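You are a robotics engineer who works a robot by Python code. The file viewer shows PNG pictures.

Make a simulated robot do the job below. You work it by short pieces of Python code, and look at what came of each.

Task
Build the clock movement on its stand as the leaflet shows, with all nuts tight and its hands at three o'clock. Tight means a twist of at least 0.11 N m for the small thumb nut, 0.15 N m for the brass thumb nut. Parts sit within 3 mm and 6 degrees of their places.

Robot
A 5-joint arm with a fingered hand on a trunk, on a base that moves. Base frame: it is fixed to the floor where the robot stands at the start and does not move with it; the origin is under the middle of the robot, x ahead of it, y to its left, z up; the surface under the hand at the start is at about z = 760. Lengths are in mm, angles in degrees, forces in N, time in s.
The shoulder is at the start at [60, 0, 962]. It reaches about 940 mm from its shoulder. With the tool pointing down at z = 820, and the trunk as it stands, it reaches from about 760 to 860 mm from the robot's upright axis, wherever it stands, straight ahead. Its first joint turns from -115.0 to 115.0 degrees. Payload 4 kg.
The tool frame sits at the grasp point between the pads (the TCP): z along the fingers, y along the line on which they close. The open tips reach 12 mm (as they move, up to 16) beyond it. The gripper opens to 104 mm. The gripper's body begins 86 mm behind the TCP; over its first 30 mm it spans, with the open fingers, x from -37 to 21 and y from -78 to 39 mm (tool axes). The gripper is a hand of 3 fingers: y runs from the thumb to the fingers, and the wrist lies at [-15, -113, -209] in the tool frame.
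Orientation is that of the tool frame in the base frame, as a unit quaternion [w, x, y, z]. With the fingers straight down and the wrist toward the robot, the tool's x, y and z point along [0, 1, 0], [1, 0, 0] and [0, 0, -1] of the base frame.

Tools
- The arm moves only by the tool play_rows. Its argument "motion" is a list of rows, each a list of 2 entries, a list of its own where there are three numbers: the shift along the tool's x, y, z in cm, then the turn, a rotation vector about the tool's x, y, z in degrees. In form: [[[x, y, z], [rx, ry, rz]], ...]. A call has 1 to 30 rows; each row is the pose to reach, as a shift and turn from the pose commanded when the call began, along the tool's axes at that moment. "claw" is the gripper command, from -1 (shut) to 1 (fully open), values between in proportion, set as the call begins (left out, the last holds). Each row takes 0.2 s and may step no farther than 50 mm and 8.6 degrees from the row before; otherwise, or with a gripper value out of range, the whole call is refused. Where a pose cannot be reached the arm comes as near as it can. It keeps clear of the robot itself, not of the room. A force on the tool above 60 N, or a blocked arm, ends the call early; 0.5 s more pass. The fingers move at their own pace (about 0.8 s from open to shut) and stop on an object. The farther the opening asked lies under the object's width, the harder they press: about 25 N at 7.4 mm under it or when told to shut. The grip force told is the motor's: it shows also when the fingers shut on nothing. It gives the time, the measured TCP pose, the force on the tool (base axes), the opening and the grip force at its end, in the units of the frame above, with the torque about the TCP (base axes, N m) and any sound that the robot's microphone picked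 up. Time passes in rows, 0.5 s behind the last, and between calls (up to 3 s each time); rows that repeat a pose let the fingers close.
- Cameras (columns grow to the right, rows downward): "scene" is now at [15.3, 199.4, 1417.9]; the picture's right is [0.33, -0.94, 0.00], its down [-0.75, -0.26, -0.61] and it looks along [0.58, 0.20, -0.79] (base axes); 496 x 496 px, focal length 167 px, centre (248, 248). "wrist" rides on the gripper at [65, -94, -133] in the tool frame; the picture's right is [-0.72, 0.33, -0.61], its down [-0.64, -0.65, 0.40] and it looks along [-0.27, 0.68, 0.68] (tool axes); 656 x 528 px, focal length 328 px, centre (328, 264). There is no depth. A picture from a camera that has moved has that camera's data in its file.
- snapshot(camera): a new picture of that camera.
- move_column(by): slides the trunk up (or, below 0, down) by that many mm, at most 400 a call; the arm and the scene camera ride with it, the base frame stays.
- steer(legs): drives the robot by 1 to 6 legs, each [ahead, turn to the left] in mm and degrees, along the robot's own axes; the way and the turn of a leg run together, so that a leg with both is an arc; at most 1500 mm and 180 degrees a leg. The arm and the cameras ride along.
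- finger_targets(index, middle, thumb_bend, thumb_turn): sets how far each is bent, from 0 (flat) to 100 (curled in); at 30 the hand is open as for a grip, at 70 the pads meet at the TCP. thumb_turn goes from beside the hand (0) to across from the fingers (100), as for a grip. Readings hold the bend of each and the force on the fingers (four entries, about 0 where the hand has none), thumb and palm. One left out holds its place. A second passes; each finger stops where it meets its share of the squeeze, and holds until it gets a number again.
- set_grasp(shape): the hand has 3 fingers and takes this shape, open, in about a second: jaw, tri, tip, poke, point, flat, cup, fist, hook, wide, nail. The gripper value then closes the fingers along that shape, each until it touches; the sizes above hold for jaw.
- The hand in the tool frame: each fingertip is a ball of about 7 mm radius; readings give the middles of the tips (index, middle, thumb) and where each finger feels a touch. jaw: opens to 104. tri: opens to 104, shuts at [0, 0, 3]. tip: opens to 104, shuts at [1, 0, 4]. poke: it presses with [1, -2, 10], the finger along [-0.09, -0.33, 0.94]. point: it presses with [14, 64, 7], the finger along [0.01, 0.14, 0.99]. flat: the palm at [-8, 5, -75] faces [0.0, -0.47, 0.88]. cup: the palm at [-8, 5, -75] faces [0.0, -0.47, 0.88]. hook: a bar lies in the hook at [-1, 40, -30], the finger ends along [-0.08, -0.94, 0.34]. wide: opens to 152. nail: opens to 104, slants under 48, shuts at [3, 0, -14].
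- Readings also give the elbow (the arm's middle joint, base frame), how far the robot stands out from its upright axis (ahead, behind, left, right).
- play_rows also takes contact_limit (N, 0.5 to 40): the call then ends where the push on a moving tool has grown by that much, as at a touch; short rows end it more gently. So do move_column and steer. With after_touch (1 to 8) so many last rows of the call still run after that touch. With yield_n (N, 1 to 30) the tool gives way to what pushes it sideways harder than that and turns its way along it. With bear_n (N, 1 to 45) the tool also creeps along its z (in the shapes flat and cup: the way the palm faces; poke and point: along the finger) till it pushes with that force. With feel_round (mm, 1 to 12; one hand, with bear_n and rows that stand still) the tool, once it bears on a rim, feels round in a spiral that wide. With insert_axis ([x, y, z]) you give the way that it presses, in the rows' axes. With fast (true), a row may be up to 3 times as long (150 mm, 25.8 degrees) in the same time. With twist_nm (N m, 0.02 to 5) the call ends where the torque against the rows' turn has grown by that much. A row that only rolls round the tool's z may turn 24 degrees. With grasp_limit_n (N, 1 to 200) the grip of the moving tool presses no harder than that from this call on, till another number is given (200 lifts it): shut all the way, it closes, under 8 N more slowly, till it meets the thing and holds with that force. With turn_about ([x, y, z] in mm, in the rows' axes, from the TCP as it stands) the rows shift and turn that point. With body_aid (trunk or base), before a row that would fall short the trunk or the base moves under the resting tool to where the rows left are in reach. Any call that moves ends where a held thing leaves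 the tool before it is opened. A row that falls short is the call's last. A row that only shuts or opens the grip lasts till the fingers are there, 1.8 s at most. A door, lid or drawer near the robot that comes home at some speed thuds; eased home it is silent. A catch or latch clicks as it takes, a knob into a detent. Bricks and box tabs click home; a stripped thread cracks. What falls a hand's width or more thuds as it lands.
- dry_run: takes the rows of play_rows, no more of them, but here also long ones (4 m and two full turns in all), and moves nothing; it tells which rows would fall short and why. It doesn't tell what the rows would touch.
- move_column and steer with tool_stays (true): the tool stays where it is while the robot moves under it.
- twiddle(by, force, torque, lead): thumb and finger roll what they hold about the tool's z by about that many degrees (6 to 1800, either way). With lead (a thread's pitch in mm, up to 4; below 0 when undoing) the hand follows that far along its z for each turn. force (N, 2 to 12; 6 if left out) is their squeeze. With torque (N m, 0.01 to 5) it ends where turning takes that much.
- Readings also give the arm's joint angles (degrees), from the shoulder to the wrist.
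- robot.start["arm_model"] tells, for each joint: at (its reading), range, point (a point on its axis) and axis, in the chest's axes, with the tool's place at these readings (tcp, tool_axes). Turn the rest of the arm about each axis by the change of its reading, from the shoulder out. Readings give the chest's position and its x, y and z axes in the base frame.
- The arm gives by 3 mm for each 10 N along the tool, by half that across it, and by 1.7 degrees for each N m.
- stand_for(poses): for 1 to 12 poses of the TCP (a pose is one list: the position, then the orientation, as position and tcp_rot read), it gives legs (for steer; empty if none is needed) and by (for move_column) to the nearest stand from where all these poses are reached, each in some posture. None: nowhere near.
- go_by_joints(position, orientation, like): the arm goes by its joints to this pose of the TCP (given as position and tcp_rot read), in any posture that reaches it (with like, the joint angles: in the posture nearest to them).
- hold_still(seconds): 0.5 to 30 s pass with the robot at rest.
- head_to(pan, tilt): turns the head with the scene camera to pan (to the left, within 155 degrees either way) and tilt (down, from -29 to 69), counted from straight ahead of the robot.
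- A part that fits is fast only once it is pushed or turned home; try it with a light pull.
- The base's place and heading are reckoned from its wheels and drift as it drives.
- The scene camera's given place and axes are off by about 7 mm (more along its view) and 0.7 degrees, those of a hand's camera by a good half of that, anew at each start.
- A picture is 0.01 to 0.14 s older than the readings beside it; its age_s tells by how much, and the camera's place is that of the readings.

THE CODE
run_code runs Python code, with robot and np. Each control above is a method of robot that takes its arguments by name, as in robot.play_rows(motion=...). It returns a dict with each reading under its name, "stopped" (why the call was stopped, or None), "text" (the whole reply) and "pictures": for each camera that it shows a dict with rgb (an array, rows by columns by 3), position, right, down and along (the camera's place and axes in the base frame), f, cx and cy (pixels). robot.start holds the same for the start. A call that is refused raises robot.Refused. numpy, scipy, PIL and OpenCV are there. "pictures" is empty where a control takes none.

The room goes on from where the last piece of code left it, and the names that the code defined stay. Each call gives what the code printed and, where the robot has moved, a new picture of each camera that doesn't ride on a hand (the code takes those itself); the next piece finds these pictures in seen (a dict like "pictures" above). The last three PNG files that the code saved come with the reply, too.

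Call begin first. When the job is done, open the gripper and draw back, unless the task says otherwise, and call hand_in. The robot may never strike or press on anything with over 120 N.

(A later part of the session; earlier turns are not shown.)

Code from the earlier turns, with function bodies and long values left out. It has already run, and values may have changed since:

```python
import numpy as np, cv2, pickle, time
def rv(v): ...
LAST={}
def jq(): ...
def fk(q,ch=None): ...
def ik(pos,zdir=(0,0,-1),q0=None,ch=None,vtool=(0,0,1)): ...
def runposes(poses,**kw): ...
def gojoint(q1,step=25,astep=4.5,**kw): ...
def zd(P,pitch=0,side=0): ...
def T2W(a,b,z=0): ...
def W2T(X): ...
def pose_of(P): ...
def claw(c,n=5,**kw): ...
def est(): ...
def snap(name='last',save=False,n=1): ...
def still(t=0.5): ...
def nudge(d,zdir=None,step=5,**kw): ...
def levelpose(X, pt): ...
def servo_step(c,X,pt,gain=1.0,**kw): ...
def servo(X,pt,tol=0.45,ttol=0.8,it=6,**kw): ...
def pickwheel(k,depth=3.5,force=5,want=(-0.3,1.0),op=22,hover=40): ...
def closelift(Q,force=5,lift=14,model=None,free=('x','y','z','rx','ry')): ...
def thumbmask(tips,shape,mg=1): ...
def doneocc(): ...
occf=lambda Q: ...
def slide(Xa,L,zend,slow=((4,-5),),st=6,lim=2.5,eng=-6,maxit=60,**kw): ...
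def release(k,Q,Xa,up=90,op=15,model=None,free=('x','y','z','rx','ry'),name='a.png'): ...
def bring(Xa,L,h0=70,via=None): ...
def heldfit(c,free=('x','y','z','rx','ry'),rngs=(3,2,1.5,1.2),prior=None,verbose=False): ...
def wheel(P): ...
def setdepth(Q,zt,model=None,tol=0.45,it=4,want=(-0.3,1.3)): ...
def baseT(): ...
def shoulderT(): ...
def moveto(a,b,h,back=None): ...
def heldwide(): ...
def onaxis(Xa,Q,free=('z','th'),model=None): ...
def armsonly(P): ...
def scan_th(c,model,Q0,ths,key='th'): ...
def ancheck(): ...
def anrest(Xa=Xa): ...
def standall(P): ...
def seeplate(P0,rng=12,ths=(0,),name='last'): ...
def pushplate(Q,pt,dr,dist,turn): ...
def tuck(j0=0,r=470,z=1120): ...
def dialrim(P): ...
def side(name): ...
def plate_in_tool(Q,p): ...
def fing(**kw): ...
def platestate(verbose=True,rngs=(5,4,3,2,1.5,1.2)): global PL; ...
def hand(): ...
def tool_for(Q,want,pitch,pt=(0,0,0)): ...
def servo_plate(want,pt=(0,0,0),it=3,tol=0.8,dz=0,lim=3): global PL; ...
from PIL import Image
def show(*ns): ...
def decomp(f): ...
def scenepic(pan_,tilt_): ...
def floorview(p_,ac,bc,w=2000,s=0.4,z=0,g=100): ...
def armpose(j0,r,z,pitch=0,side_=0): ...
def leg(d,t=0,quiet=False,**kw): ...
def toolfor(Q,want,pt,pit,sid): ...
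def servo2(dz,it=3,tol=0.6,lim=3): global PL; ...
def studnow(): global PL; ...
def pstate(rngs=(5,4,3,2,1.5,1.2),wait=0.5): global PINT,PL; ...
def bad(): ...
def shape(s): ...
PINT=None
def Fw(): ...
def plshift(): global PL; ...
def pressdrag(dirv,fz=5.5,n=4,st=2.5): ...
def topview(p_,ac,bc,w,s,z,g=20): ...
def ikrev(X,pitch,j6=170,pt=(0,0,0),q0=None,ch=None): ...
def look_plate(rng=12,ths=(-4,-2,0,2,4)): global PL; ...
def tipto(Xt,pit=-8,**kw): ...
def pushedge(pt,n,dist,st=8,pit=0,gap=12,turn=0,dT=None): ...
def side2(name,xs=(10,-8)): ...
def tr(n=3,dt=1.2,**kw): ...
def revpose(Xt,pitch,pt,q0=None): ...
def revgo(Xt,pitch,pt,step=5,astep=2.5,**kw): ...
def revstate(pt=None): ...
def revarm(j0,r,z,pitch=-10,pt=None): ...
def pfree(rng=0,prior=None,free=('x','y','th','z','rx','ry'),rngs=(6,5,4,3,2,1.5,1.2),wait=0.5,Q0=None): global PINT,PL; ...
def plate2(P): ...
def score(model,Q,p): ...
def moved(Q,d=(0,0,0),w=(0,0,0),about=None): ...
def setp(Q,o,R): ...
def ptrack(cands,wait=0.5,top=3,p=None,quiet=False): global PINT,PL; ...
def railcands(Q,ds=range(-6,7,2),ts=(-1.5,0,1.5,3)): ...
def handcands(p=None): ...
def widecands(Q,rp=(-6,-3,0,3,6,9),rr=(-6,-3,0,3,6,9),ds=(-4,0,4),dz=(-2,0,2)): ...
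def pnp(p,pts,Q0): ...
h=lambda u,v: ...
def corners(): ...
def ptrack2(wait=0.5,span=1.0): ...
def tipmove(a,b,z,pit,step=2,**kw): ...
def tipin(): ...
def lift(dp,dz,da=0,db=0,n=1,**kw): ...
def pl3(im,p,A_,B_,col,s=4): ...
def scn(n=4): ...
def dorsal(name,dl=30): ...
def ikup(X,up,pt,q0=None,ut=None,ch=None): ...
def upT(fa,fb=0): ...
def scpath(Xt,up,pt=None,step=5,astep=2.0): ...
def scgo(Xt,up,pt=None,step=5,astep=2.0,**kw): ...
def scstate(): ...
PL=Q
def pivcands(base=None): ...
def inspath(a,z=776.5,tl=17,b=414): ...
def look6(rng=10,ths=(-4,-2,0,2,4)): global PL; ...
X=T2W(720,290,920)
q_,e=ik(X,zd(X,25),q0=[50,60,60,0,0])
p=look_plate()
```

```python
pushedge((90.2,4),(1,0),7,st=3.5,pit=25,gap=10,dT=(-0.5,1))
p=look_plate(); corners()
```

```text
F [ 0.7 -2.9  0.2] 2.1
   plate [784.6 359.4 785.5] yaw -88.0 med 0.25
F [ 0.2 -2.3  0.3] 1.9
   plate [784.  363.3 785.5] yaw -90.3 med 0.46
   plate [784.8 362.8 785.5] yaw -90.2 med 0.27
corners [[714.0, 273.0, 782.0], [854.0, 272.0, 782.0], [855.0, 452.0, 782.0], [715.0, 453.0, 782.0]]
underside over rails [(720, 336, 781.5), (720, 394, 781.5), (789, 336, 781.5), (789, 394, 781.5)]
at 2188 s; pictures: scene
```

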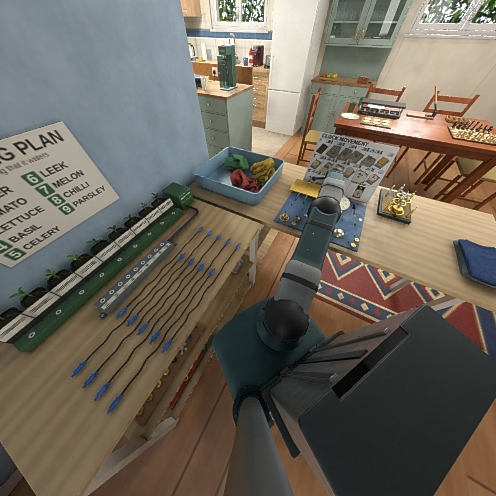

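```python
o,R=pose_of(PL); st_=W2T(o+R@[PL['sa'],PL['sb'],0]); print(st_)
X=T2W(st_[0]+14,st_[1],850); print(ik(X,zd(X,15)))
tipto(T2W(800,st_[1],850),18,step=15)
tipto(T2W(st_[0]+14,st_[1],822),18,step=8,contact_limit=2.5)
p=look_plate(); print(W2T(est()[0]+est()[1]@np.array(LAST['fingertips'][0])).round(1))
r=tipto(T2W(st_[0]+14,st_[1],797),18,step=4,contact_limit=2.0)
p=look_plate(); print(W2T(est()[0]+est()[1]@np.array(LAST['fingertips'][0])).round(1),Fw())
Image.fromarray(p['rgb']).resize((1312,1056),Image.LANCZOS).save('w.png')
```

```text
[817.92 362.74 785.5 ]
(array([50.28, 81.09, 12.29, 29.23,  1.19]), np.float64(58.60949864116424))
Traceback (most recent call last):
  File "code213", line 3, in <module>
    tipto(T2W(800,st_[1],850),18,step=15)
    ~~~~~^^^^^^^^^^^^^^^^^^^^^^^^^^^^^^^^
  File "code137", line 11, in tipto
    return goto(X,z,quiet=True,**kw)
Exception: unreachable [587.12 651.22 852.54] [50.03 80.69 12.29 29.92  0.83] 22.6
at 2188 s; pictures: none, as the robot has not moved
```

```python
o,R=pose_of(PL); c_=W2T(o)
print(ik(T2W(c_[0],c_[1],790),zd(o,30)))
tipto(T2W(c_[0]-1,c_[1],840),30,step=15)
tipto(T2W(c_[0]-1,c_[1],800),30,step=8,contact_limit=2.5)
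p=look_plate(); print(W2T(est()[0]+est()[1]@np.array(LAST['fingertips'][0])).round(1))
c_=W2T(pose_of(PL)[0])
r=tipto(T2W(c_[0]-0.5,c_[1],786),30,step=1.5,contact_limit=3.0); still()
print(W2T(est()[0]+est()[1]@np.array(LAST['fingertips'][0])).round(1),Fw(),LAST['touch'])
p=look_plate()
Image.fromarray(p['rgb']).resize((1312,1056),Image.LANCZOS).save('w.png')
```

```text
(array([49.74, 75.64, 37.61, -0.25,  0.84]), np.float64(0.008507549188726211))
   plate [784.8 363.6 785.5] yaw -90.3 med 0.33
[784.6 365.  799.8]
STOPPED stopped in row 7: the force on the tool changed by as much as was asked; the commanded pose now lies on the row's line, as far along as the tool got
[786.4 364.6 793.5] [-0.67 -0.01  0.71] [[2.0, -0.4, 8.8], None, None]
   plate [783.7 364.1 785.5] yaw -90.3 med 0.28
at 2195 s; pictures: scene, w.png
```

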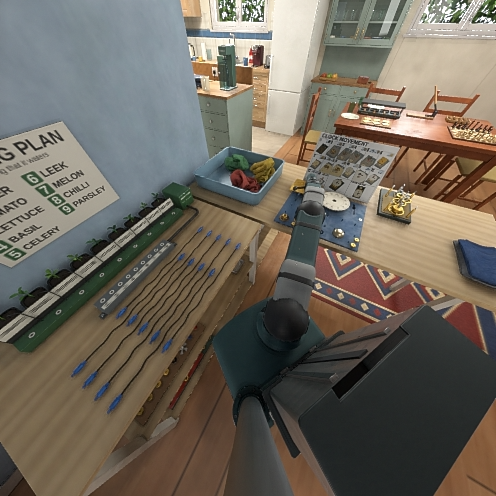

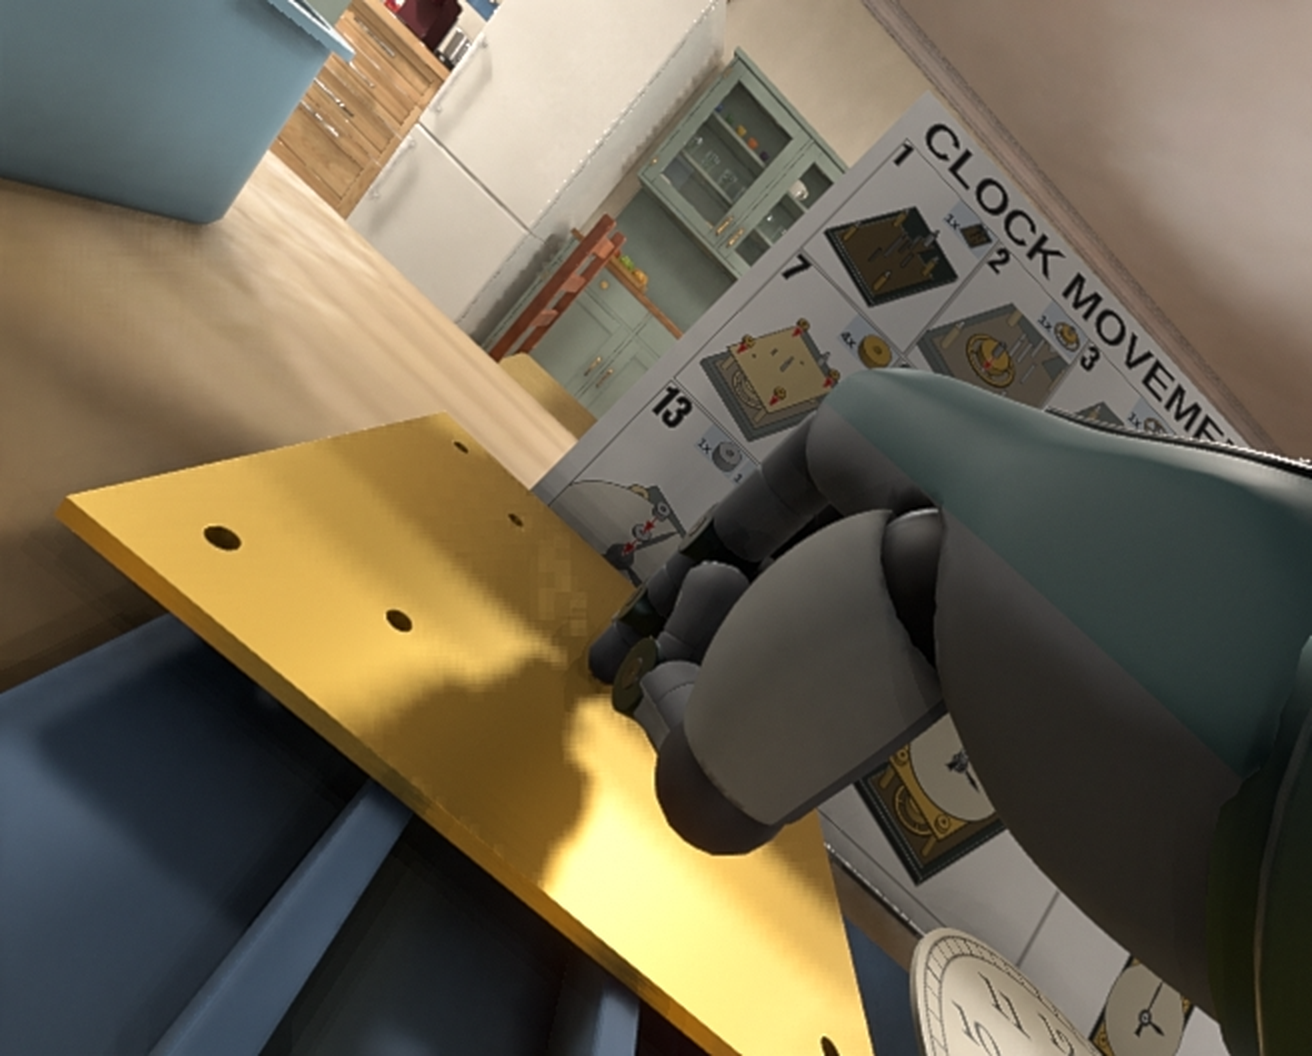

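```python
def tipT(): 
    P,R=est(); return W2T(P+R@np.array(LAST['fingertips'][0])).round(1)
nudge(T2W(-1.5,0,0),step=1)
for i in range(6):
    nudge([0,0,-1.0],step=1); still(); print(tipT(),Fw().round(1),LAST['touch'][0] if LAST.get('touch') else None)
    if Fw()[2]>5.5: break
for i in range(3):
    nudge(T2W(-3,0,-0.3),step=1,contact_limit=10); still(); print(tipT(),Fw().round(1),LAST['touch'][0] if LAST.get('touch') else None); p=look_plate()
    if W2T(pose_of(PL)[0])[0]<778.5: break
nudge([0,0,10],step=3); nudge([0,0,50],step=15); p=look_plate()
```

```text
[774.4 363.8 792. ] [ 1.9 -0.1  5.2] [1.3, -7.9, 6.2]
[774.6 364.2 793.1] [0.5 0.1 4.8] [2.3, -6.7, 6.1]
[775.  364.3 793. ] [0.5 1.4 6.5] [0.6, -8.5, 6.5]
[774.4 364.3 791.8] [-0.8  1.1  6.1] [1.7, -5.4, 6.7]
   plate [783.8 363.9 785.5] yaw -90.1 med 0.23
[774.2 364.  793.3] [3.9 0.1 5.9] [0.8, -2.5, 8.5]
   plate [781.  366.8 785.5] yaw -89.1 med 0.25
[767.2 364.1 791.5] [ 2.  -0.1  4.5] [2.2, -6.5, 5.7]
   plate [776.2 364.6 785.5] yaw -90.4 med 0.21
   plate [774.  362.9 785.5] yaw -91.0 med 0.18
at 2209 s; pictures: scene
```

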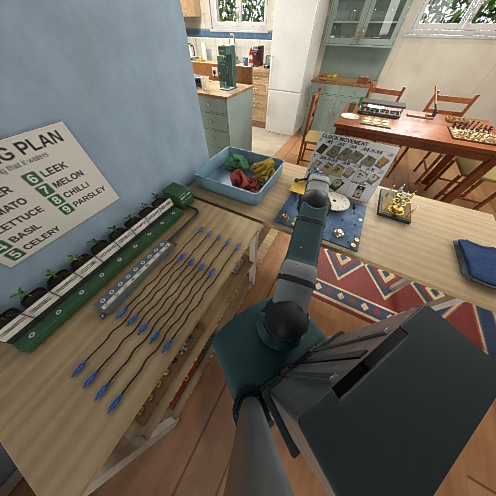

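```python
tipto(T2W(700,330,930),30,step=20)
shape('cup'); claw(0.55,5); still(); MTIP=np.array(LAST['fingertips'][1]); print(LAST['fingertips'])
q_,e=ikup(T2W(680,372,900),upT(20),MTIP,q0=[44,50,80,-30,90]); print(q_,e)
gojoint(q_)
scgo(T2W(686,374,815),upT(17),step=10,contact_limit=4); p=look6(); scstate()
scgo(T2W(688,374.5,786),upT(15),step=4,contact_limit=2); p=look6(); scstate()
scgo(T2W(690,374.5,777),upT(15),step=2,contact_limit=2); p=look6(); scstate()
Image.fromarray(p['rgb']).resize((1312,1056),Image.LANCZOS).save('w.png')
```

```text
[[18.1, 90.1, -17.6], [-9.7, 102.0, -15.8], [53.9, 40.2, -34.9]]
[ 42.6   37.02  98.12 -25.86  95.43] 0.012295940366297152
   plate [773.1 363.4 785.9] yaw -91.0 normal(T a,b) [0.1 0. ] tip in plate [-14.3 -90.2  55.3] ctr in tool [ -8.6 180.8  31.9] sc 468 med 0.17
t2224 mtip [686.  374.2 812.3] tilt [17.  0.] dir 3.9 F [ 0.2  0.3 -0.1] ff [0.0, 0.1, 0.0, 0.1] touch None tips [[18.1, 90.1, -17.6], [-9.7, 102.0, -15.8], [53.9, 40.2, -34.9]] wrist [409. 352. 892.]
   plate [773.8 363.8 786. ] yaw -91.1 normal(T a,b) [ 0.1 -0. ] tip in plate [-14.8 -89.4  27. ] ctr in tool [ 14.7 174.1  25.7] sc 570 med 0.15
t2226 mtip [687.9 374.4 784. ] tilt [14.8 -0.1] dir 4.0 F [-0.1 -0.2  0.1] ff [0.1, 0.0, 0.1, 0.0] touch None tips [[18.1, 90.1, -17.6], [-9.7, 102.0, -15.8], [53.9, 40.2, -34.9]] wrist [408. 352. 852.]
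   plate [773.7 363.5 786.6] yaw -91.0 normal(T a,b) [0.1 0.1] tip in plate [-13.6 -86.7  17. ] ctr in tool [ 23.3 169.2  23.7] sc 625 med 0.16
t2228 mtip [690.5 372.8 775.2] tilt [14.6  0.1] dir 3.9 F [-0.4  0.6  0.4] ff [0.1, 1.2, 0.0, 0.0] touch [None, [-14.2, 105.1, -14.8], None] tips [[18.1, 90.1, -17.6], [-9.0, 102.2, -16.3], [53.9, 40.2, -34.9]] wrist [410. 351. 842.]
at 2228 s; pictures: scene, w.png
```

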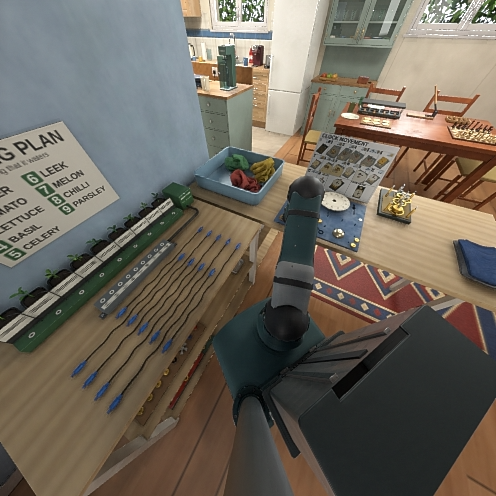

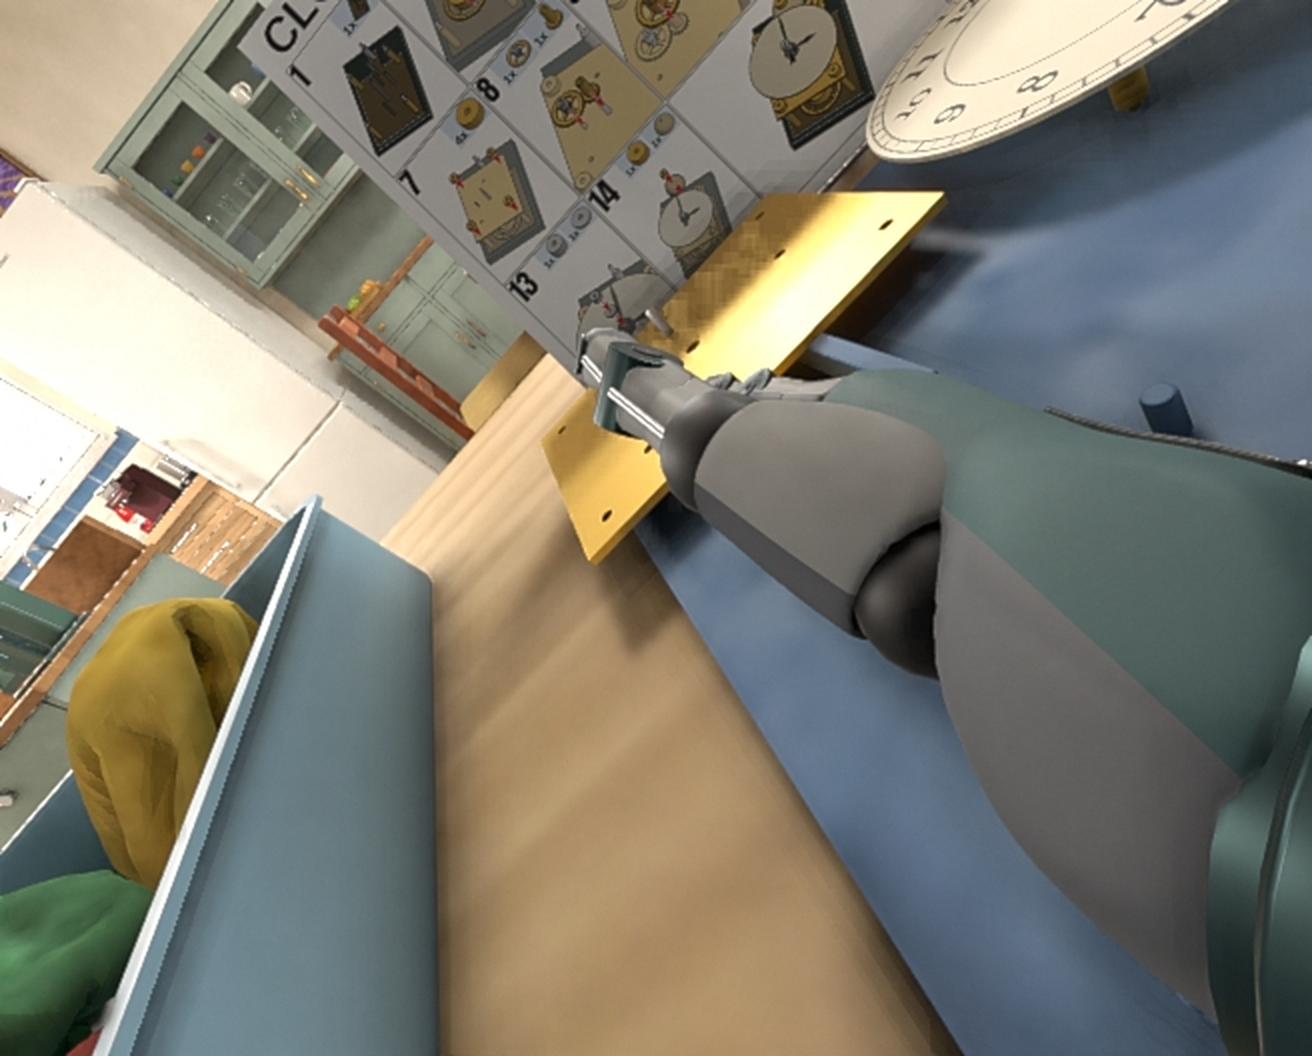

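```python
PLr=dict(PL); PLr.update(rx=0,ry=0)
def pivcands(base=None):
    base=PLr if base is None else base
    out=[]; o,R=pose_of(base); piv=T2W(789,365,o[2]-4)
    for th_ in np.arange(0,21,1.5):
        Rr=rv(T2W(0,1,0)*th_)
        for d in (0,3,6,9,12):
            Q=dict(base); setp(Q,piv+Rr@(o+T2W(d,0,0)-piv),Rr@R); out.append(Q)
    return out
def mtp():
    P,R=est(); o,Rp=pose_of(PL); 
    return (Rp.T@(P+R@np.array(LAST['fingertips'][1])-o)).round(1)
def inspath(a,z=778.3,tl=14.5,b=375.5,lim=4):
    r=scgo(T2W(a,b,z),upT(tl),step=2,contact_limit=lim)
    p=ptrack(pivcands()+[PL]); scstate(); print('      middle tip in plate',mtp()); return p
scgo(T2W(692,375.5,778.3),upT(14.5),step=2)
for a_ in (706,718,730): p=inspath(a_)
```

```text
plate [774.  364.1 786.3] yaw -91.0 normal(T a,b) [0. 0.] tip in plate [-14.5 -72.   18.8] ctr in tool [ 17.5 158.4  15.2] sc 621 med 0.18
t2232 mtip [705.7 372.9 775.8] tilt [14.2 -0.1] dir 3.8 F [-0.3 -0.1 -0.2] ff [0.1, 1.0, 0.0, 0.0] touch [None, [-7.3, 101.8, -19.4], None] tips [[18.1, 90.1, -17.6], [-9.6, 103.4, -17.0], [53.9, 40.2, -34.9]] wrist [425. 353. 842.]
      middle tip in plate [ -7.4 -68.5 -10.5]
   plate [777.6 363.4 786.3] yaw -91.3 normal(T a,b) [1.1 0.1] tip in plate [-14.2 -64.3  16.8] ctr in tool [ 16.7 151.9  10.6] sc 605 med 0.14
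t2235 mtip [717.8 373.3 775.4] tilt [14.5 -0.4] dir 3.5 F [-0.6 -0.  -1. ] ff [0.0, 1.8, 0.1, 0.0] touch [None, [-6.1, 97.4, -25.2], None] tips [[18.1, 90.1, -17.6], [-8.9, 102.9, -15.9], [53.9, 40.2, -34.9]] wrist [436. 354. 842.]
      middle tip in plate [ -8.4 -59.7 -12.1]
   plate [779.9 363.7 786.9] yaw -91.5 normal(T a,b) [3.4 0. ] tip in plate [-15.2 -54.7  13.8] ctr in tool [ 15.  144.4   3.8] sc 573 med 0.13
t2237 mtip [730.7 373.2 774.1] tilt [14.4 -0.4] dir 3.3 F [ 0.   0.2 -0.1] ff [0.0, 1.9, 0.0, 0.1] touch [None, [-2.5, 87.3, -34.9], None] tips [[18.1, 90.1, -17.6], [-9.6, 103.4, -16.1], [53.9, 40.2, -34.9]] wrist [449. 355. 841.]
      middle tip in plate [ -8.2 -48.6 -15.7]
at 2237 s; pictures: scene
```

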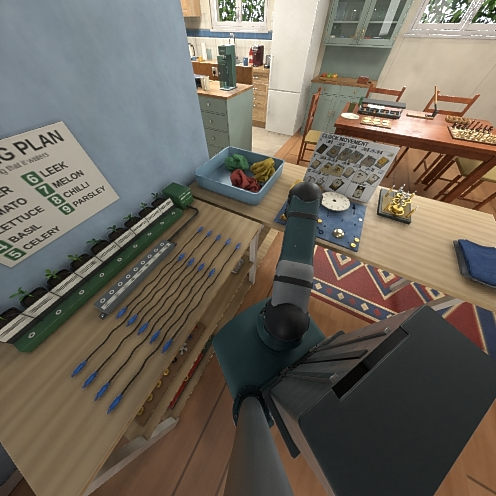

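```python
p=inspath(731,z=780.5,b=377.5)
for a_ in (742,753): p=inspath(a_,z=780.5,b=377.5)
Image.fromarray(p['rgb']).resize((1312,1056),Image.LANCZOS).save('w.png')
```

```text
plate [779.7 364.5 787.2] yaw -91.5 normal(T a,b) [5.  0.1] tip in plate [-17.5 -54.   14.8] ctr in tool [ 12.4 145.4   1.3] sc 544 med 0.14
t2238 mtip [730.7 378.  776.5] tilt [14.4 -0.4] dir 3.5 F [-0.4  0.6 -1.2] ff [0.0, 1.1, 0.0, 0.0] touch [None, [-3.4, 86.6, -36.0], None] tips [[18.1, 90.1, -17.6], [-10.5, 101.8, -16.0], [53.9, 40.2, -34.9]] wrist [451. 358. 844.]
      middle tip in plate [-12.2 -48.2 -14.9]
   plate [779.8 363.1 787.2] yaw -91.5 normal(T a,b) [6.9 0.1] tip in plate [-17.1 -44.1  13.5] ctr in tool [ 10.3 136.8  -4.2] sc 546 med 0.15
t2241 mtip [742.2 375.3 777.2] tilt [14.3 -0.1] dir 3.2 F [-0.5  0.4 -0.8] ff [0.1, 1.1, 0.1, 0.0] touch [None, [-3.4, 78.8, -44.3], None] tips [[18.1, 90.1, -17.6], [-9.3, 102.6, -16.2], [53.9, 40.2, -34.9]] wrist [461. 358. 843.]
      middle tip in plate [-11.1 -36.4 -14.4]
   plate [781.6 363.6 788. ] yaw -92.8 normal(T a,b) [10.2  0.1] tip in plate [-17.4 -36.5  14. ] ctr in tool [  6.6 130.7 -10. ] sc 525 med 0.14
t2244 mtip [752.  377.3 777.9] tilt [14.2 -0.1] dir 3.1 F [-0.4  0.1 -1.1] ff [0.0, 1.1, 0.0, 0.1] touch [None, [-2.2, 73.5, -51.8], None] tips [[18.1, 90.1, -17.6], [-10.9, 101.9, -15.7], [53.9, 40.2, -34.9]] wrist [471. 359. 845.]
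      middle tip in plate [-12.3 -27.9 -15.1]
at 2244 s; pictures: scene, w.png
```

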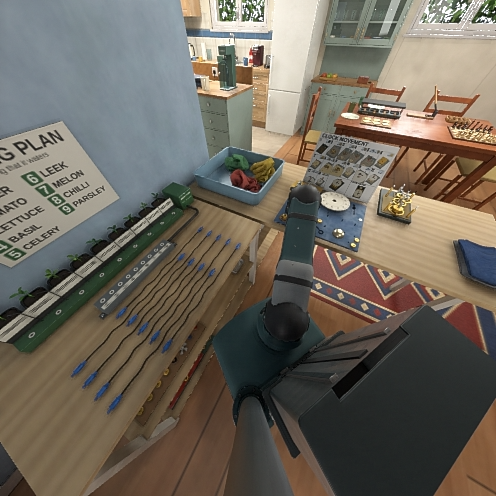

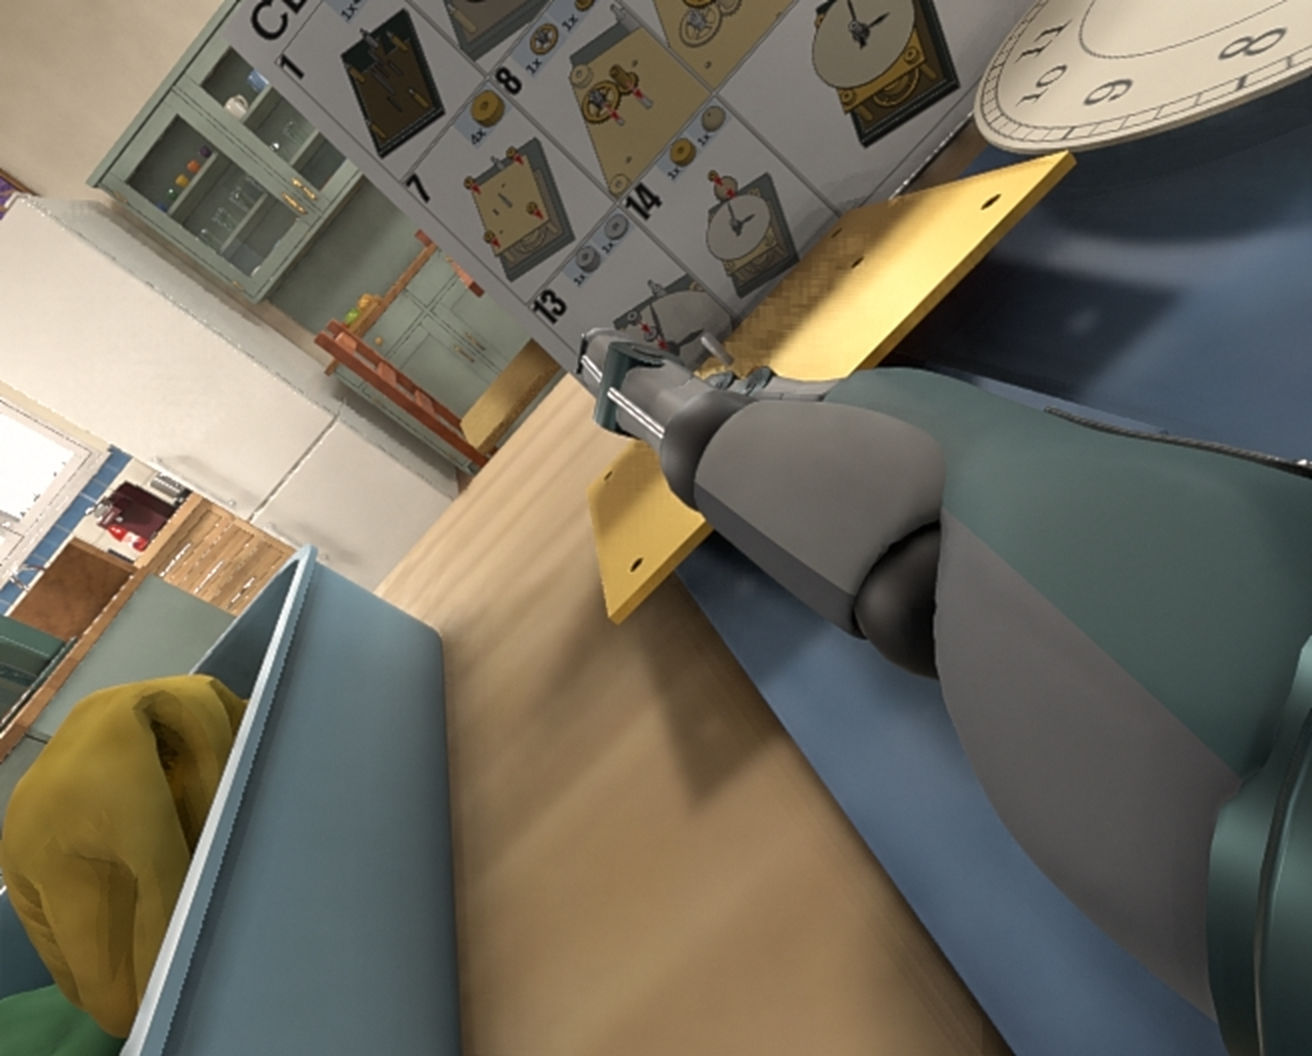

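```python
p=inspath(762,z=779.5,b=377.5,tl=13.5)
p=inspath(772,z=779.5,b=377.5,tl=13)
corners()
Image.fromarray(p['rgb']).resize((1312,1056),Image.LANCZOS).save('w.png')
```

```text
plate [781.7 364.2 787.8] yaw -93.7 normal(T a,b) [9.8 0.1] tip in plate [-16.  -28.5  13.4] ctr in tool [  6.6 123.3 -14. ] sc 530 med 0.14
t2246 mtip [761.2 375.9 776.7] tilt [13.7 -0. ] dir 2.9 F [ 0.   0.1 -1. ] ff [0.1, 1.1, 0.1, 0.0] touch [None, [-2.5, 66.7, -55.0], None] tips [[18.1, 90.1, -17.6], [-9.4, 102.7, -16.3], [53.9, 40.2, -34.9]] wrist [479. 360. 839.]
      middle tip in plate [-10.5 -19.1 -14.4]
   plate [783.9 363.  787.2] yaw -92.4 normal(T a,b) [11.3  0. ] tip in plate [-17.3 -21.   14.4] ctr in tool [  4.4 117.7 -18.9] sc 521 med 0.15
t2248 mtip [771.9 375.3 777.1] tilt [13. -0.] dir 2.7 F [-0.6  0.1  0. ] ff [0.0, 0.8, 0.1, 0.1] touch [None, [-1.1, 62.3, -56.6], None] tips [[18.1, 90.1, -17.6], [-8.9, 103.1, -15.9], [53.9, 40.2, -34.9]] wrist [489. 360. 836.]
      middle tip in plate [-11.8 -10.3 -12.2]
corners [[711.0, 276.0, 798.0], [848.0, 270.0, 770.0], [856.0, 450.0, 769.0], [718.0, 456.0, 796.0]]
underside over rails [(720, 336, 795.9), (720, 394, 795.9), (789, 336, 782.1), (789, 394, 782.1)]
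at 2249 s; pictures: scene, w.png
```

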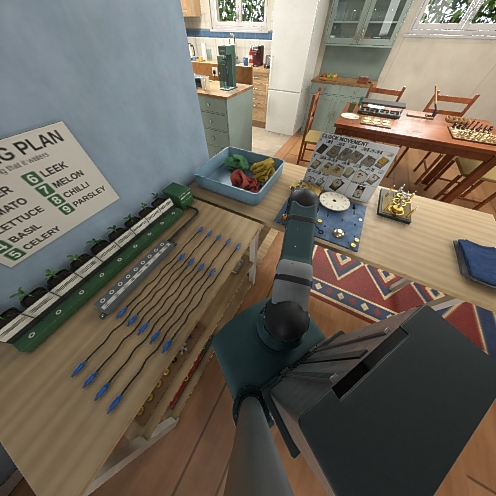

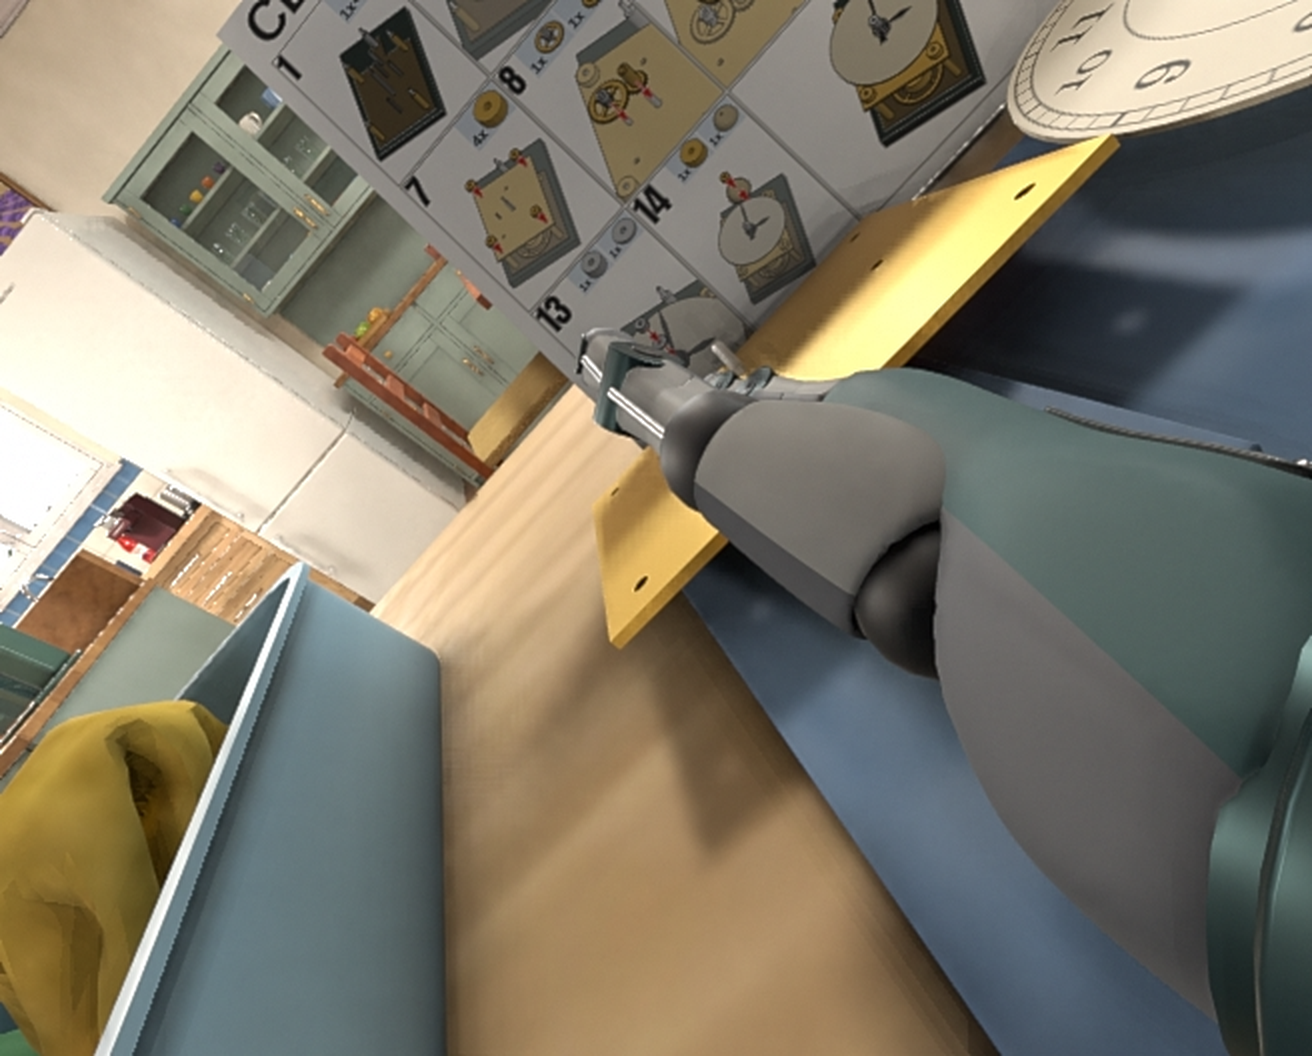

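```python
def trk(): 
    p=ptrack(pivcands()+[PL]); scstate(); print('      middle tip in plate',mtp()); return p
scgo(T2W(772,377.5,779.5),upT(13,-4),step=2,astep=1.5,contact_limit=4); p=trk()
fing(index=14); p=trk()
```

```text
plate [784.4 364.2 787.6] yaw -92.4 normal(T a,b) [11.6  0.1] tip in plate [-15.5 -20.4  15.5] ctr in tool [  4.3 116.7 -18.8] sc 492 med 0.12
t2250 mtip [772.8 377.7 777.8] tilt [12.9 -4.3] dir 2.8 F [-0.3  0.  -0.9] ff [0.0, 0.8, 0.1, 0.0] touch [None, [-1.7, 61.9, -58.1], None] tips [[18.1, 90.1, -17.6], [-9.4, 101.6, -14.6], [53.9, 40.2, -34.9]] wrist [490. 360. 835.]
      middle tip in plate [-13.1 -10.  -11.9]
{'index': 14} -> [15.0, 3.0, 77.0, 25.0] ff [0.4, 1.2, 0.0, 0.0, 0.0, 0.0] gf 1.4 tips [[8.6, 77.9, -7.0], [-9.1, 103.3, -16.7], [53.9, 40.2, -34.9]] touch [[1.0, 52.9, -44.2], [-1.7, 62.7, -58.3], None] F [-0.3, 0.4, -1.8] None
   plate [784.5 364.2 787.6] yaw -92.4 normal(T a,b) [11.3  0. ] tip in plate [-26.  -22.3   7.1] ctr in tool [  4.1 116.6 -18.7] sc 521 med 0.13
t2251 mtip [772.9 374.9 778. ] tilt [12.9 -4.3] dir 2.8 F [-0.3 -0.  -0.6] ff [0.7, 1.3, 0.1, 0.0] touch [[1.2, 55.3, -46.5], [-1.9, 63.1, -58.0], None] tips [[8.7, 82.9, -10.6], [-9.1, 103.3, -16.7], [53.9, 40.2, -34.9]] wrist [490. 360. 835.]
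      middle tip in plate [-10.3  -9.9 -11.7]
at 2251 s; pictures: scene
```

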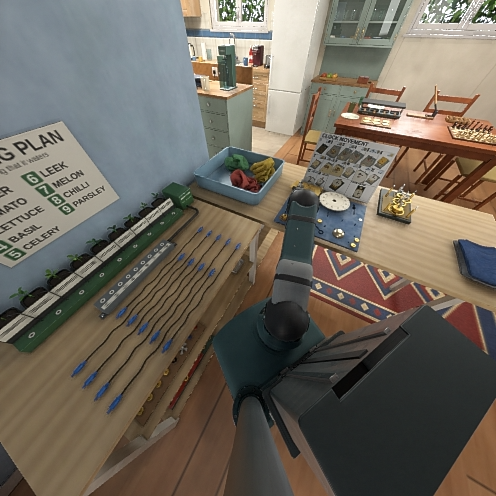

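```python
fing(index=26); p=trk()
fing(index=36); p=trk()
Image.fromarray(p['rgb']).resize((1312,1056),Image.LANCZOS).save('w.png')
```

```text
{'index': 26} -> [15.0, 5.0, 77.0, 25.0] ff [0.7, 2.0, 0.0, 0.1, 0.0, 0.1] gf 1.4 tips [[8.3, 78.2, -6.9], [-9.7, 99.6, -13.3], [53.9, 40.2, -34.9]] touch [[1.2, 53.2, -44.4], [-2.3, 63.0, -56.8], None] F [-0.7, -0.6, -0.3] None
   plate [784.5 363.3 787.6] yaw -92.3 normal(T a,b) [11.3  0.1] tip in plate [-28.9 -23.9   6.6] ctr in tool [  4.1 116.  -17.8] sc 520 med 0.15
t2253 mtip [772.7 378.8 777.3] tilt [12.9 -4.3] dir 2.7 F [ 0.  -0.5 -0.5] ff [0.7, 2.5, 0.0, 0.0] touch [[0.4, 52.6, -44.8], [-2.3, 62.0, -56.9], None] tips [[7.8, 79.2, -8.5], [-9.6, 99.6, -12.3], [53.9, 40.2, -34.9]] wrist [490. 359. 835.]
      middle tip in plate [-15.1 -10.2 -12.4]
{'index': 36} -> [22.0, 4.0, 77.0, 25.0] ff [1.0, 1.7, 0.0, 0.0, 0.1, 0.0] gf 1.4 tips [[6.9, 70.7, -2.2], [-9.9, 100.7, -15.1], [53.9, 40.2, -34.9]] touch [[0.0, 59.6, -19.0], [-1.8, 63.1, -58.3], None] F [-0.1, -1.4, 0.4] None
   plate [784.8 363.9 787.4] yaw -91.8 normal(T a,b) [11.2  0. ] tip in plate [-40.  -28.8   6.1] ctr in tool [  4.1 117.  -18.5] sc 533 med 0.13
t2255 mtip [771.8 378.  777.9] tilt [12.9 -4.3] dir 2.8 F [-0.1 -0.2 -0.5] ff [0.8, 1.6, 0.1, 0.1] touch [[1.3, 62.6, -19.9], [-1.8, 62.9, -58.2], None] tips [[6.3, 69.7, -3.4], [-9.9, 100.7, -15.1], [53.9, 40.2, -34.9]] wrist [490. 360. 836.]
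      middle tip in plate [-13.7 -11.4 -11.8]
at 2255 s; pictures: scene, w.png
```

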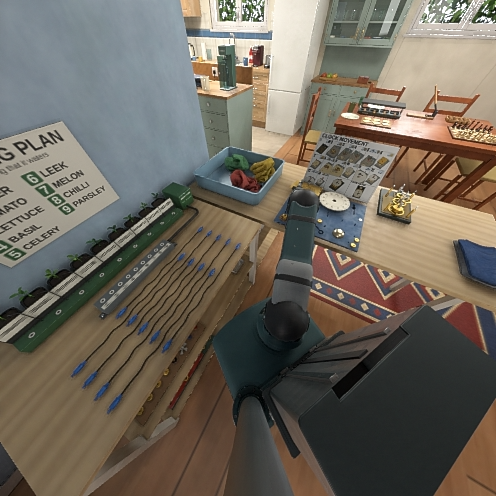

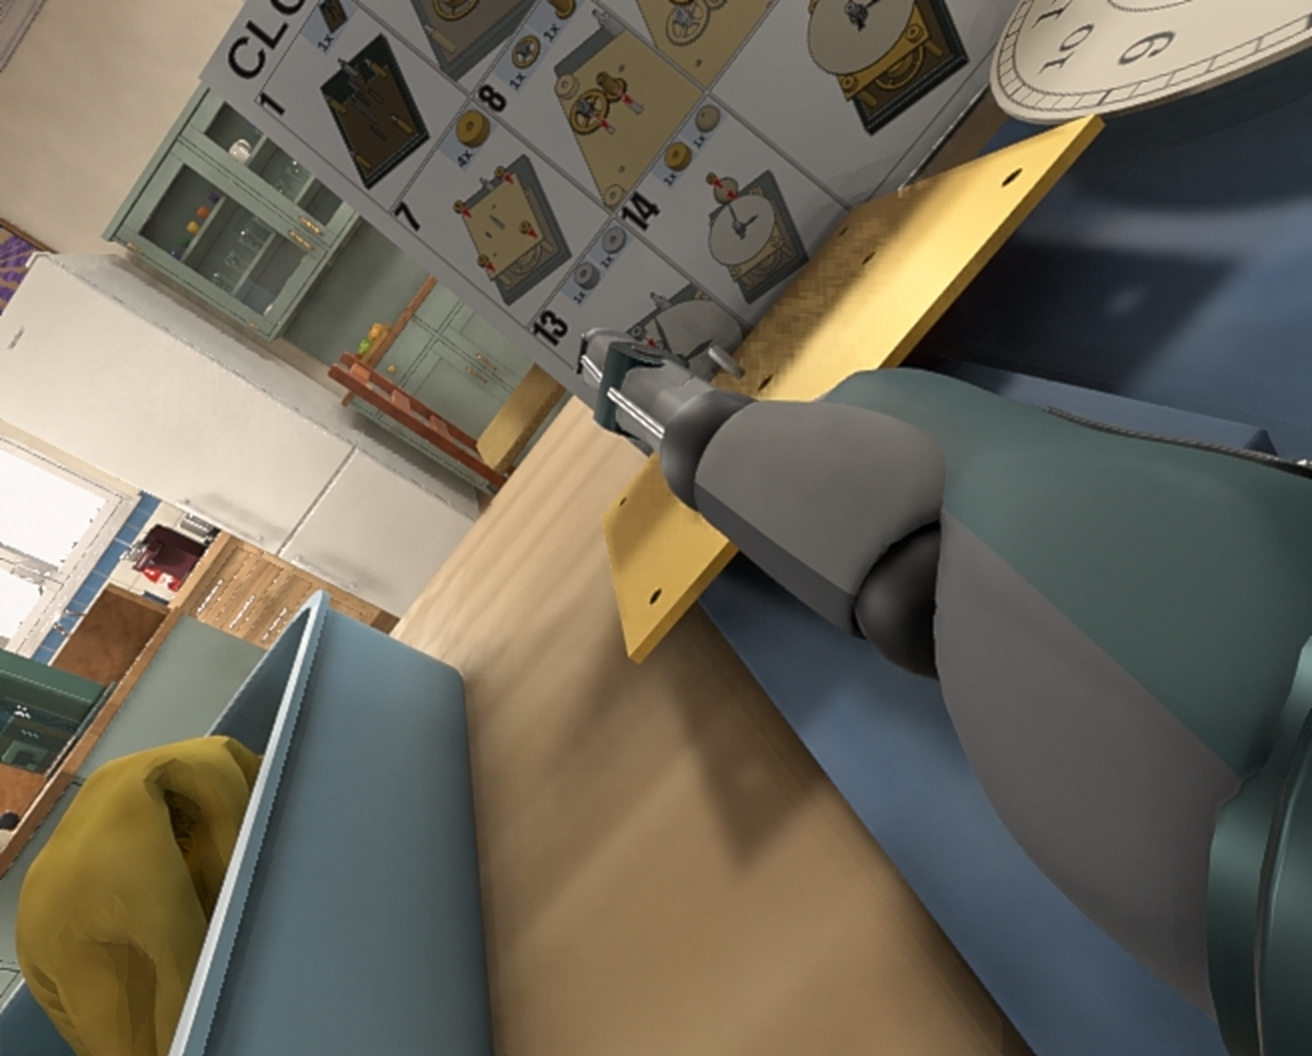

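```python
fing(index=40); p=trk()
if LAST['bend'][0]<30: fing(index=42); p=trk()
```

```text
{'index': 40} -> [25.0, 6.0, 77.0, 25.0] ff [1.3, 3.8, 0.0, 0.0, 0.0, 0.0] gf 2.7 tips [[7.2, 65.9, -0.3], [-10.2, 98.0, -13.1], [53.9, 40.2, -34.9]] touch [[0.2, 60.5, -19.0], [-11.1, 95.4, -8.6], None] F [1.2, -2.0, -1.6] None
   plate [784.3 363.1 786.8] yaw -91.2 normal(T a,b) [11.2  0.1] tip in plate [-39.4 -28.3   7.1] ctr in tool [  3.9 115.6 -16.9] sc 549 med 0.14
t2257 mtip [771.3 378.7 776.7] tilt [12.9 -4.3] dir 2.6 F [ 0.7 -1.2 -0.5] ff [0.9, 3.9, 0.1, 0.0] touch [[0.0, 61.7, -19.7], [-10.8, 95.4, -7.8], None] tips [[7.2, 68.8, -2.6], [-10.5, 97.9, -12.3], [53.9, 40.2, -34.9]] wrist [490. 358. 835.]
      middle tip in plate [-15.4 -11.1 -12.4]
{'index': 42} -> [36.0, 3.0, 77.0, 25.0] ff [0.3, 1.0, 0.0, 0.0, 0.0, 0.0] gf 0.7 tips [[7.5, 49.7, 5.4], [-9.8, 102.7, -16.9], [53.9, 40.2, -34.9]] touch [None, [-2.4, 64.0, -57.7], None] F [-0.4, 0.2, -0.7] None
   plate [785.  363.5 787.5] yaw -91.3 normal(T a,b) [11.3  0.2] tip in plate [-59.7 -39.4   8.8] ctr in tool [  4.3 117.6 -18.6] sc 532 med 0.13
t2258 mtip [771.9 375.3 777.6] tilt [12.9 -4.3] dir 2.8 F [-0.1  0.8 -0.7] ff [0.2, 1.0, 0.1, 0.1] touch [None, [-2.8, 63.9, -57.3], None] tips [[7.5, 49.7, 5.4], [-9.8, 102.7, -16.9], [53.9, 40.2, -34.9]] wrist [489. 360. 836.]
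      middle tip in plate [-11.5 -11.2 -12.3]
at 2258 s; pictures: scene
```

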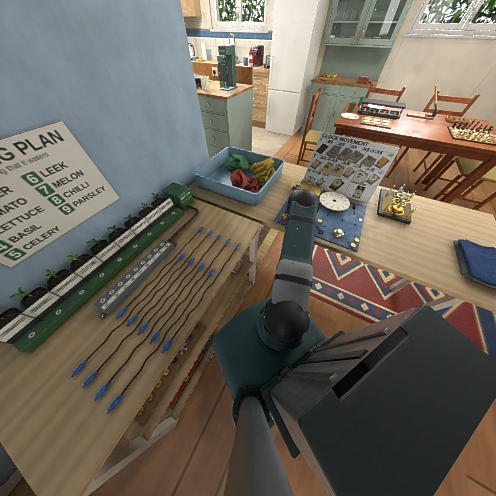

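```python
MTIP=np.array([-9.8,102.5,-16.5])
def handcands2():
    P,Rt=est(); out=[]
    Qh=dict(PL); setp(Qh,P+Rt@PINT[0],Rt@PINT[1]); c=P+Rt@MTIP
    fwd=Rt@np.array([0,.75,.66]); lat=np.cross(Rt[:,0],fwd)
    for r_ in (-4,-2,0,2,4,7):
        for p_ in (-2,0,2,4):
            for d in (0,3):
                out.append(moved(Qh,d=fwd*d,w=fwd*r_+lat*p_,about=c))
    return out
def trkh(wait=0.5,quiet=False,p=None):
    if p is None: still(wait); p=snap()
    ptrack(handcands2(),p=p,top=3,quiet=quiet)
    if not quiet: scstate(); print('      middle tip in plate',mtp())
    return p
pathA=scpath(T2W(769,377,788),upT(10.5,-4),step=4,astep=1.5)
r=runposes(pathA); scstate(); pA=snap()
ok=Fw()[2]<-6.5 and LAST['fingertips'][0][0]<13
print('ok',ok)
if ok:
    r=scgo(T2W(760,377,836),upT(-0.5,-3),step=9,astep=2.2); scstate()
    p=trkh()
else:
    scgo(T2W(772,377.5,779.5),upT(13,-4),step=4,astep=1.5); p=trk()
Image.fromarray(np.hstack([pA['rgb'],p['rgb']])).save('w.png')
```

```text
t2259 mtip [766.9 375.3 781.3] tilt [10.9 -4.4] dir 3.1 F [ 0.7 -1.3 -2.8] ff [0.1, 2.8, 0.0, 0.0] touch [None, [-4.1, 91.8, -33.1], None] tips [[7.5, 49.7, 5.4], [-11.8, 103.4, -18.7], [53.9, 40.2, -34.9]] wrist [483. 360. 831.]
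ok False
   plate [785.8 363.6 787.3] yaw -91.6 normal(T a,b) [11.1  0.1] tip in plate [-63.3 -45.6   8.2] ctr in tool [  4.7 119.2 -17.8] sc 531 med 0.15
t2261 mtip [770.8 375.3 777.4] tilt [12.9 -4.1] dir 2.9 F [-0.4  0.1 -0.1] ff [0.2, 0.9, 0.0, 0.0] touch [None, [-0.4, 64.3, -56.4], None] tips [[6.9, 44.4, 5.7], [-9.0, 103.2, -17.3], [53.9, 40.2, -34.9]] wrist [488. 360. 835.]
      middle tip in plate [-11.4 -13.2 -12.6]
at 2261 s; pictures: scene, w.png
```

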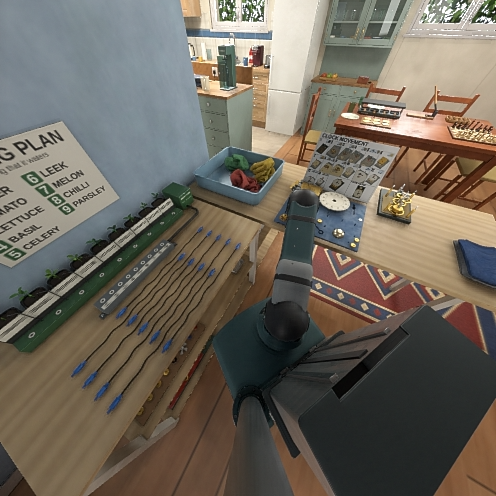

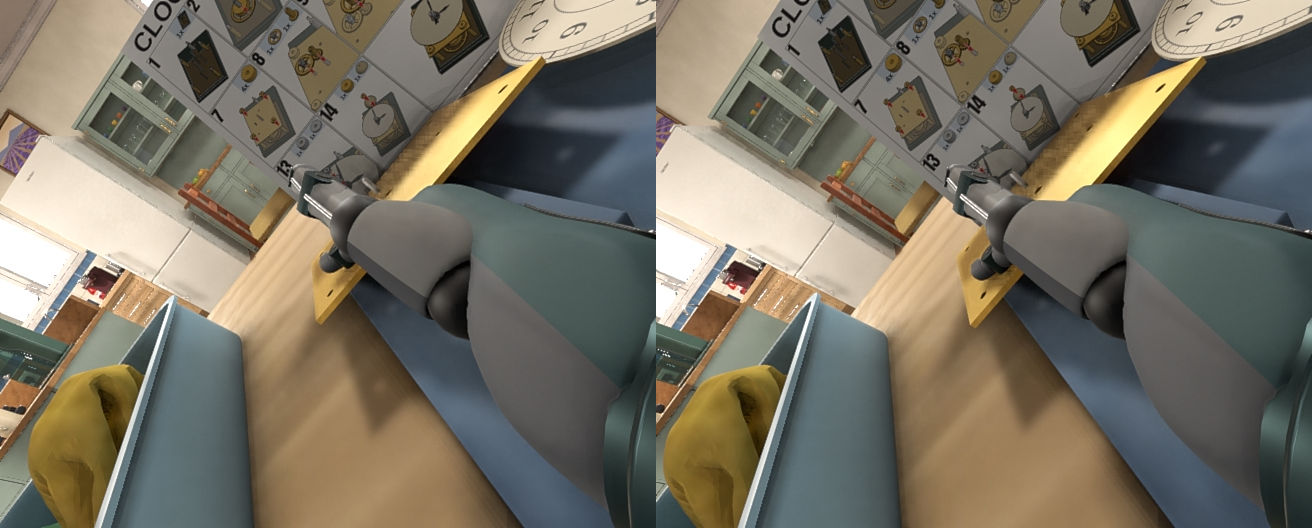

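```python
pics=[]; ok=False
for i,(a_,z_,tl) in enumerate([(770,788,11),(769,792,10),(768,796,9),(767,800,8),(766,804,7)]):
    r=scgo(T2W(a_,377,z_),upT(tl,-3),step=5,astep=2); scstate(); pics.append(snap())
    if LAST['fingertips'][0][0]>15: break
    if Fw()[2]<-7.3: ok=True; break
print('ok',ok)
if ok:
    r=scgo(T2W(758,377,838),upT(-1,-3),step=9,astep=2.2); scstate()
    p=trkh()
else:
    scgo(T2W(772,377.5,779.5),upT(13,-4),step=5,astep=1.5); p=trk()
Image.fromarray(np.hstack([pics[-1]['rgb'],p['rgb']])).save('w.png')
```

```text
t2262 mtip [768.3 374.7 782.1] tilt [11.2 -3.4] dir 3.0 F [ 0.1 -0.4 -2.8] ff [0.0, 2.3, 0.1, 0.0] touch [None, [-4.0, 91.0, -32.9], None] tips [[6.9, 44.4, 5.7], [-10.9, 103.4, -17.4], [53.9, 40.2, -34.9]] wrist [484. 359. 833.]
t2262 mtip [766.8 375.1 785. ] tilt [10.1 -3.5] dir 3.0 F [ 1.5 -0.4 -2.5] ff [0.5, 3.4, 0.0, 0.0] touch [[0.9, 43.1, -25.1], [-8.6, 104.6, -17.1], None] tips [[6.9, 44.4, 5.7], [-12.8, 102.7, -18.0], [53.9, 40.2, -34.9]] wrist [483. 359. 832.]
t2263 mtip [765.4 375.3 785.1] tilt [ 9.3 -3.6] dir 3.1 F [ 1.5 -0.1 -4.2] ff [0.9, 4.5, 0.0, 0.1] touch [[1.0, 41.5, -17.3], [-10.0, 104.1, -17.4], None] tips [[7.1, 36.8, 5.9], [-15.2, 103.6, -18.2], [53.9, 40.2, -34.9]] wrist [481. 360. 831.]
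t2264 mtip [766.4 374.8 787.1] tilt [ 8.7 -3.9] dir 3.0 F [ 0.4 -0.1 -5.4] ff [0.9, 5.8, 0.0, 0.0] touch [[0.9, 41.0, -15.6], [-10.7, 105.0, -16.3], None] tips [[7.3, 37.9, 6.5], [-16.1, 103.6, -17.3], [53.9, 40.2, -34.9]] wrist [481. 359. 831.]
t2264 mtip [764.1 377.1 788.7] tilt [ 8.1 -3.8] dir 3.2 F [-0.5 -0.2 -6.1] ff [0.5, 7.0, 0.0, 0.0] touch [[2.1, 41.5, -14.4], [-13.0, 105.6, -15.5], None] tips [[7.3, 37.9, 6.5], [-17.6, 102.8, -17.0], [53.9, 40.2, -34.9]] wrist [479. 360. 831.]
ok False
   plate [790.5 364.7 787.4] yaw -92.5 normal(T a,b) [11.4  0.1] tip in plate [-67.7 -57.6   7.1] ctr in tool [  4.9 122.1 -15.1] sc 532 med 0.15
t2267 mtip [772.6 376.2 778.7] tilt [12.9 -4. ] dir 2.9 F [ 0.1 -0.1 -0.1] ff [0.2, 0.4, 0.1, 0.1] touch [None, [-1.3, 67.6, -54.9], None] tips [[5.7, 35.5, 6.0], [-8.9, 103.1, -16.8], [53.9, 40.2, -34.9]] wrist [489. 361. 836.]
      middle tip in plate [-10.9 -16.3 -12.1]
at 2267 s; pictures: scene, w.png
```

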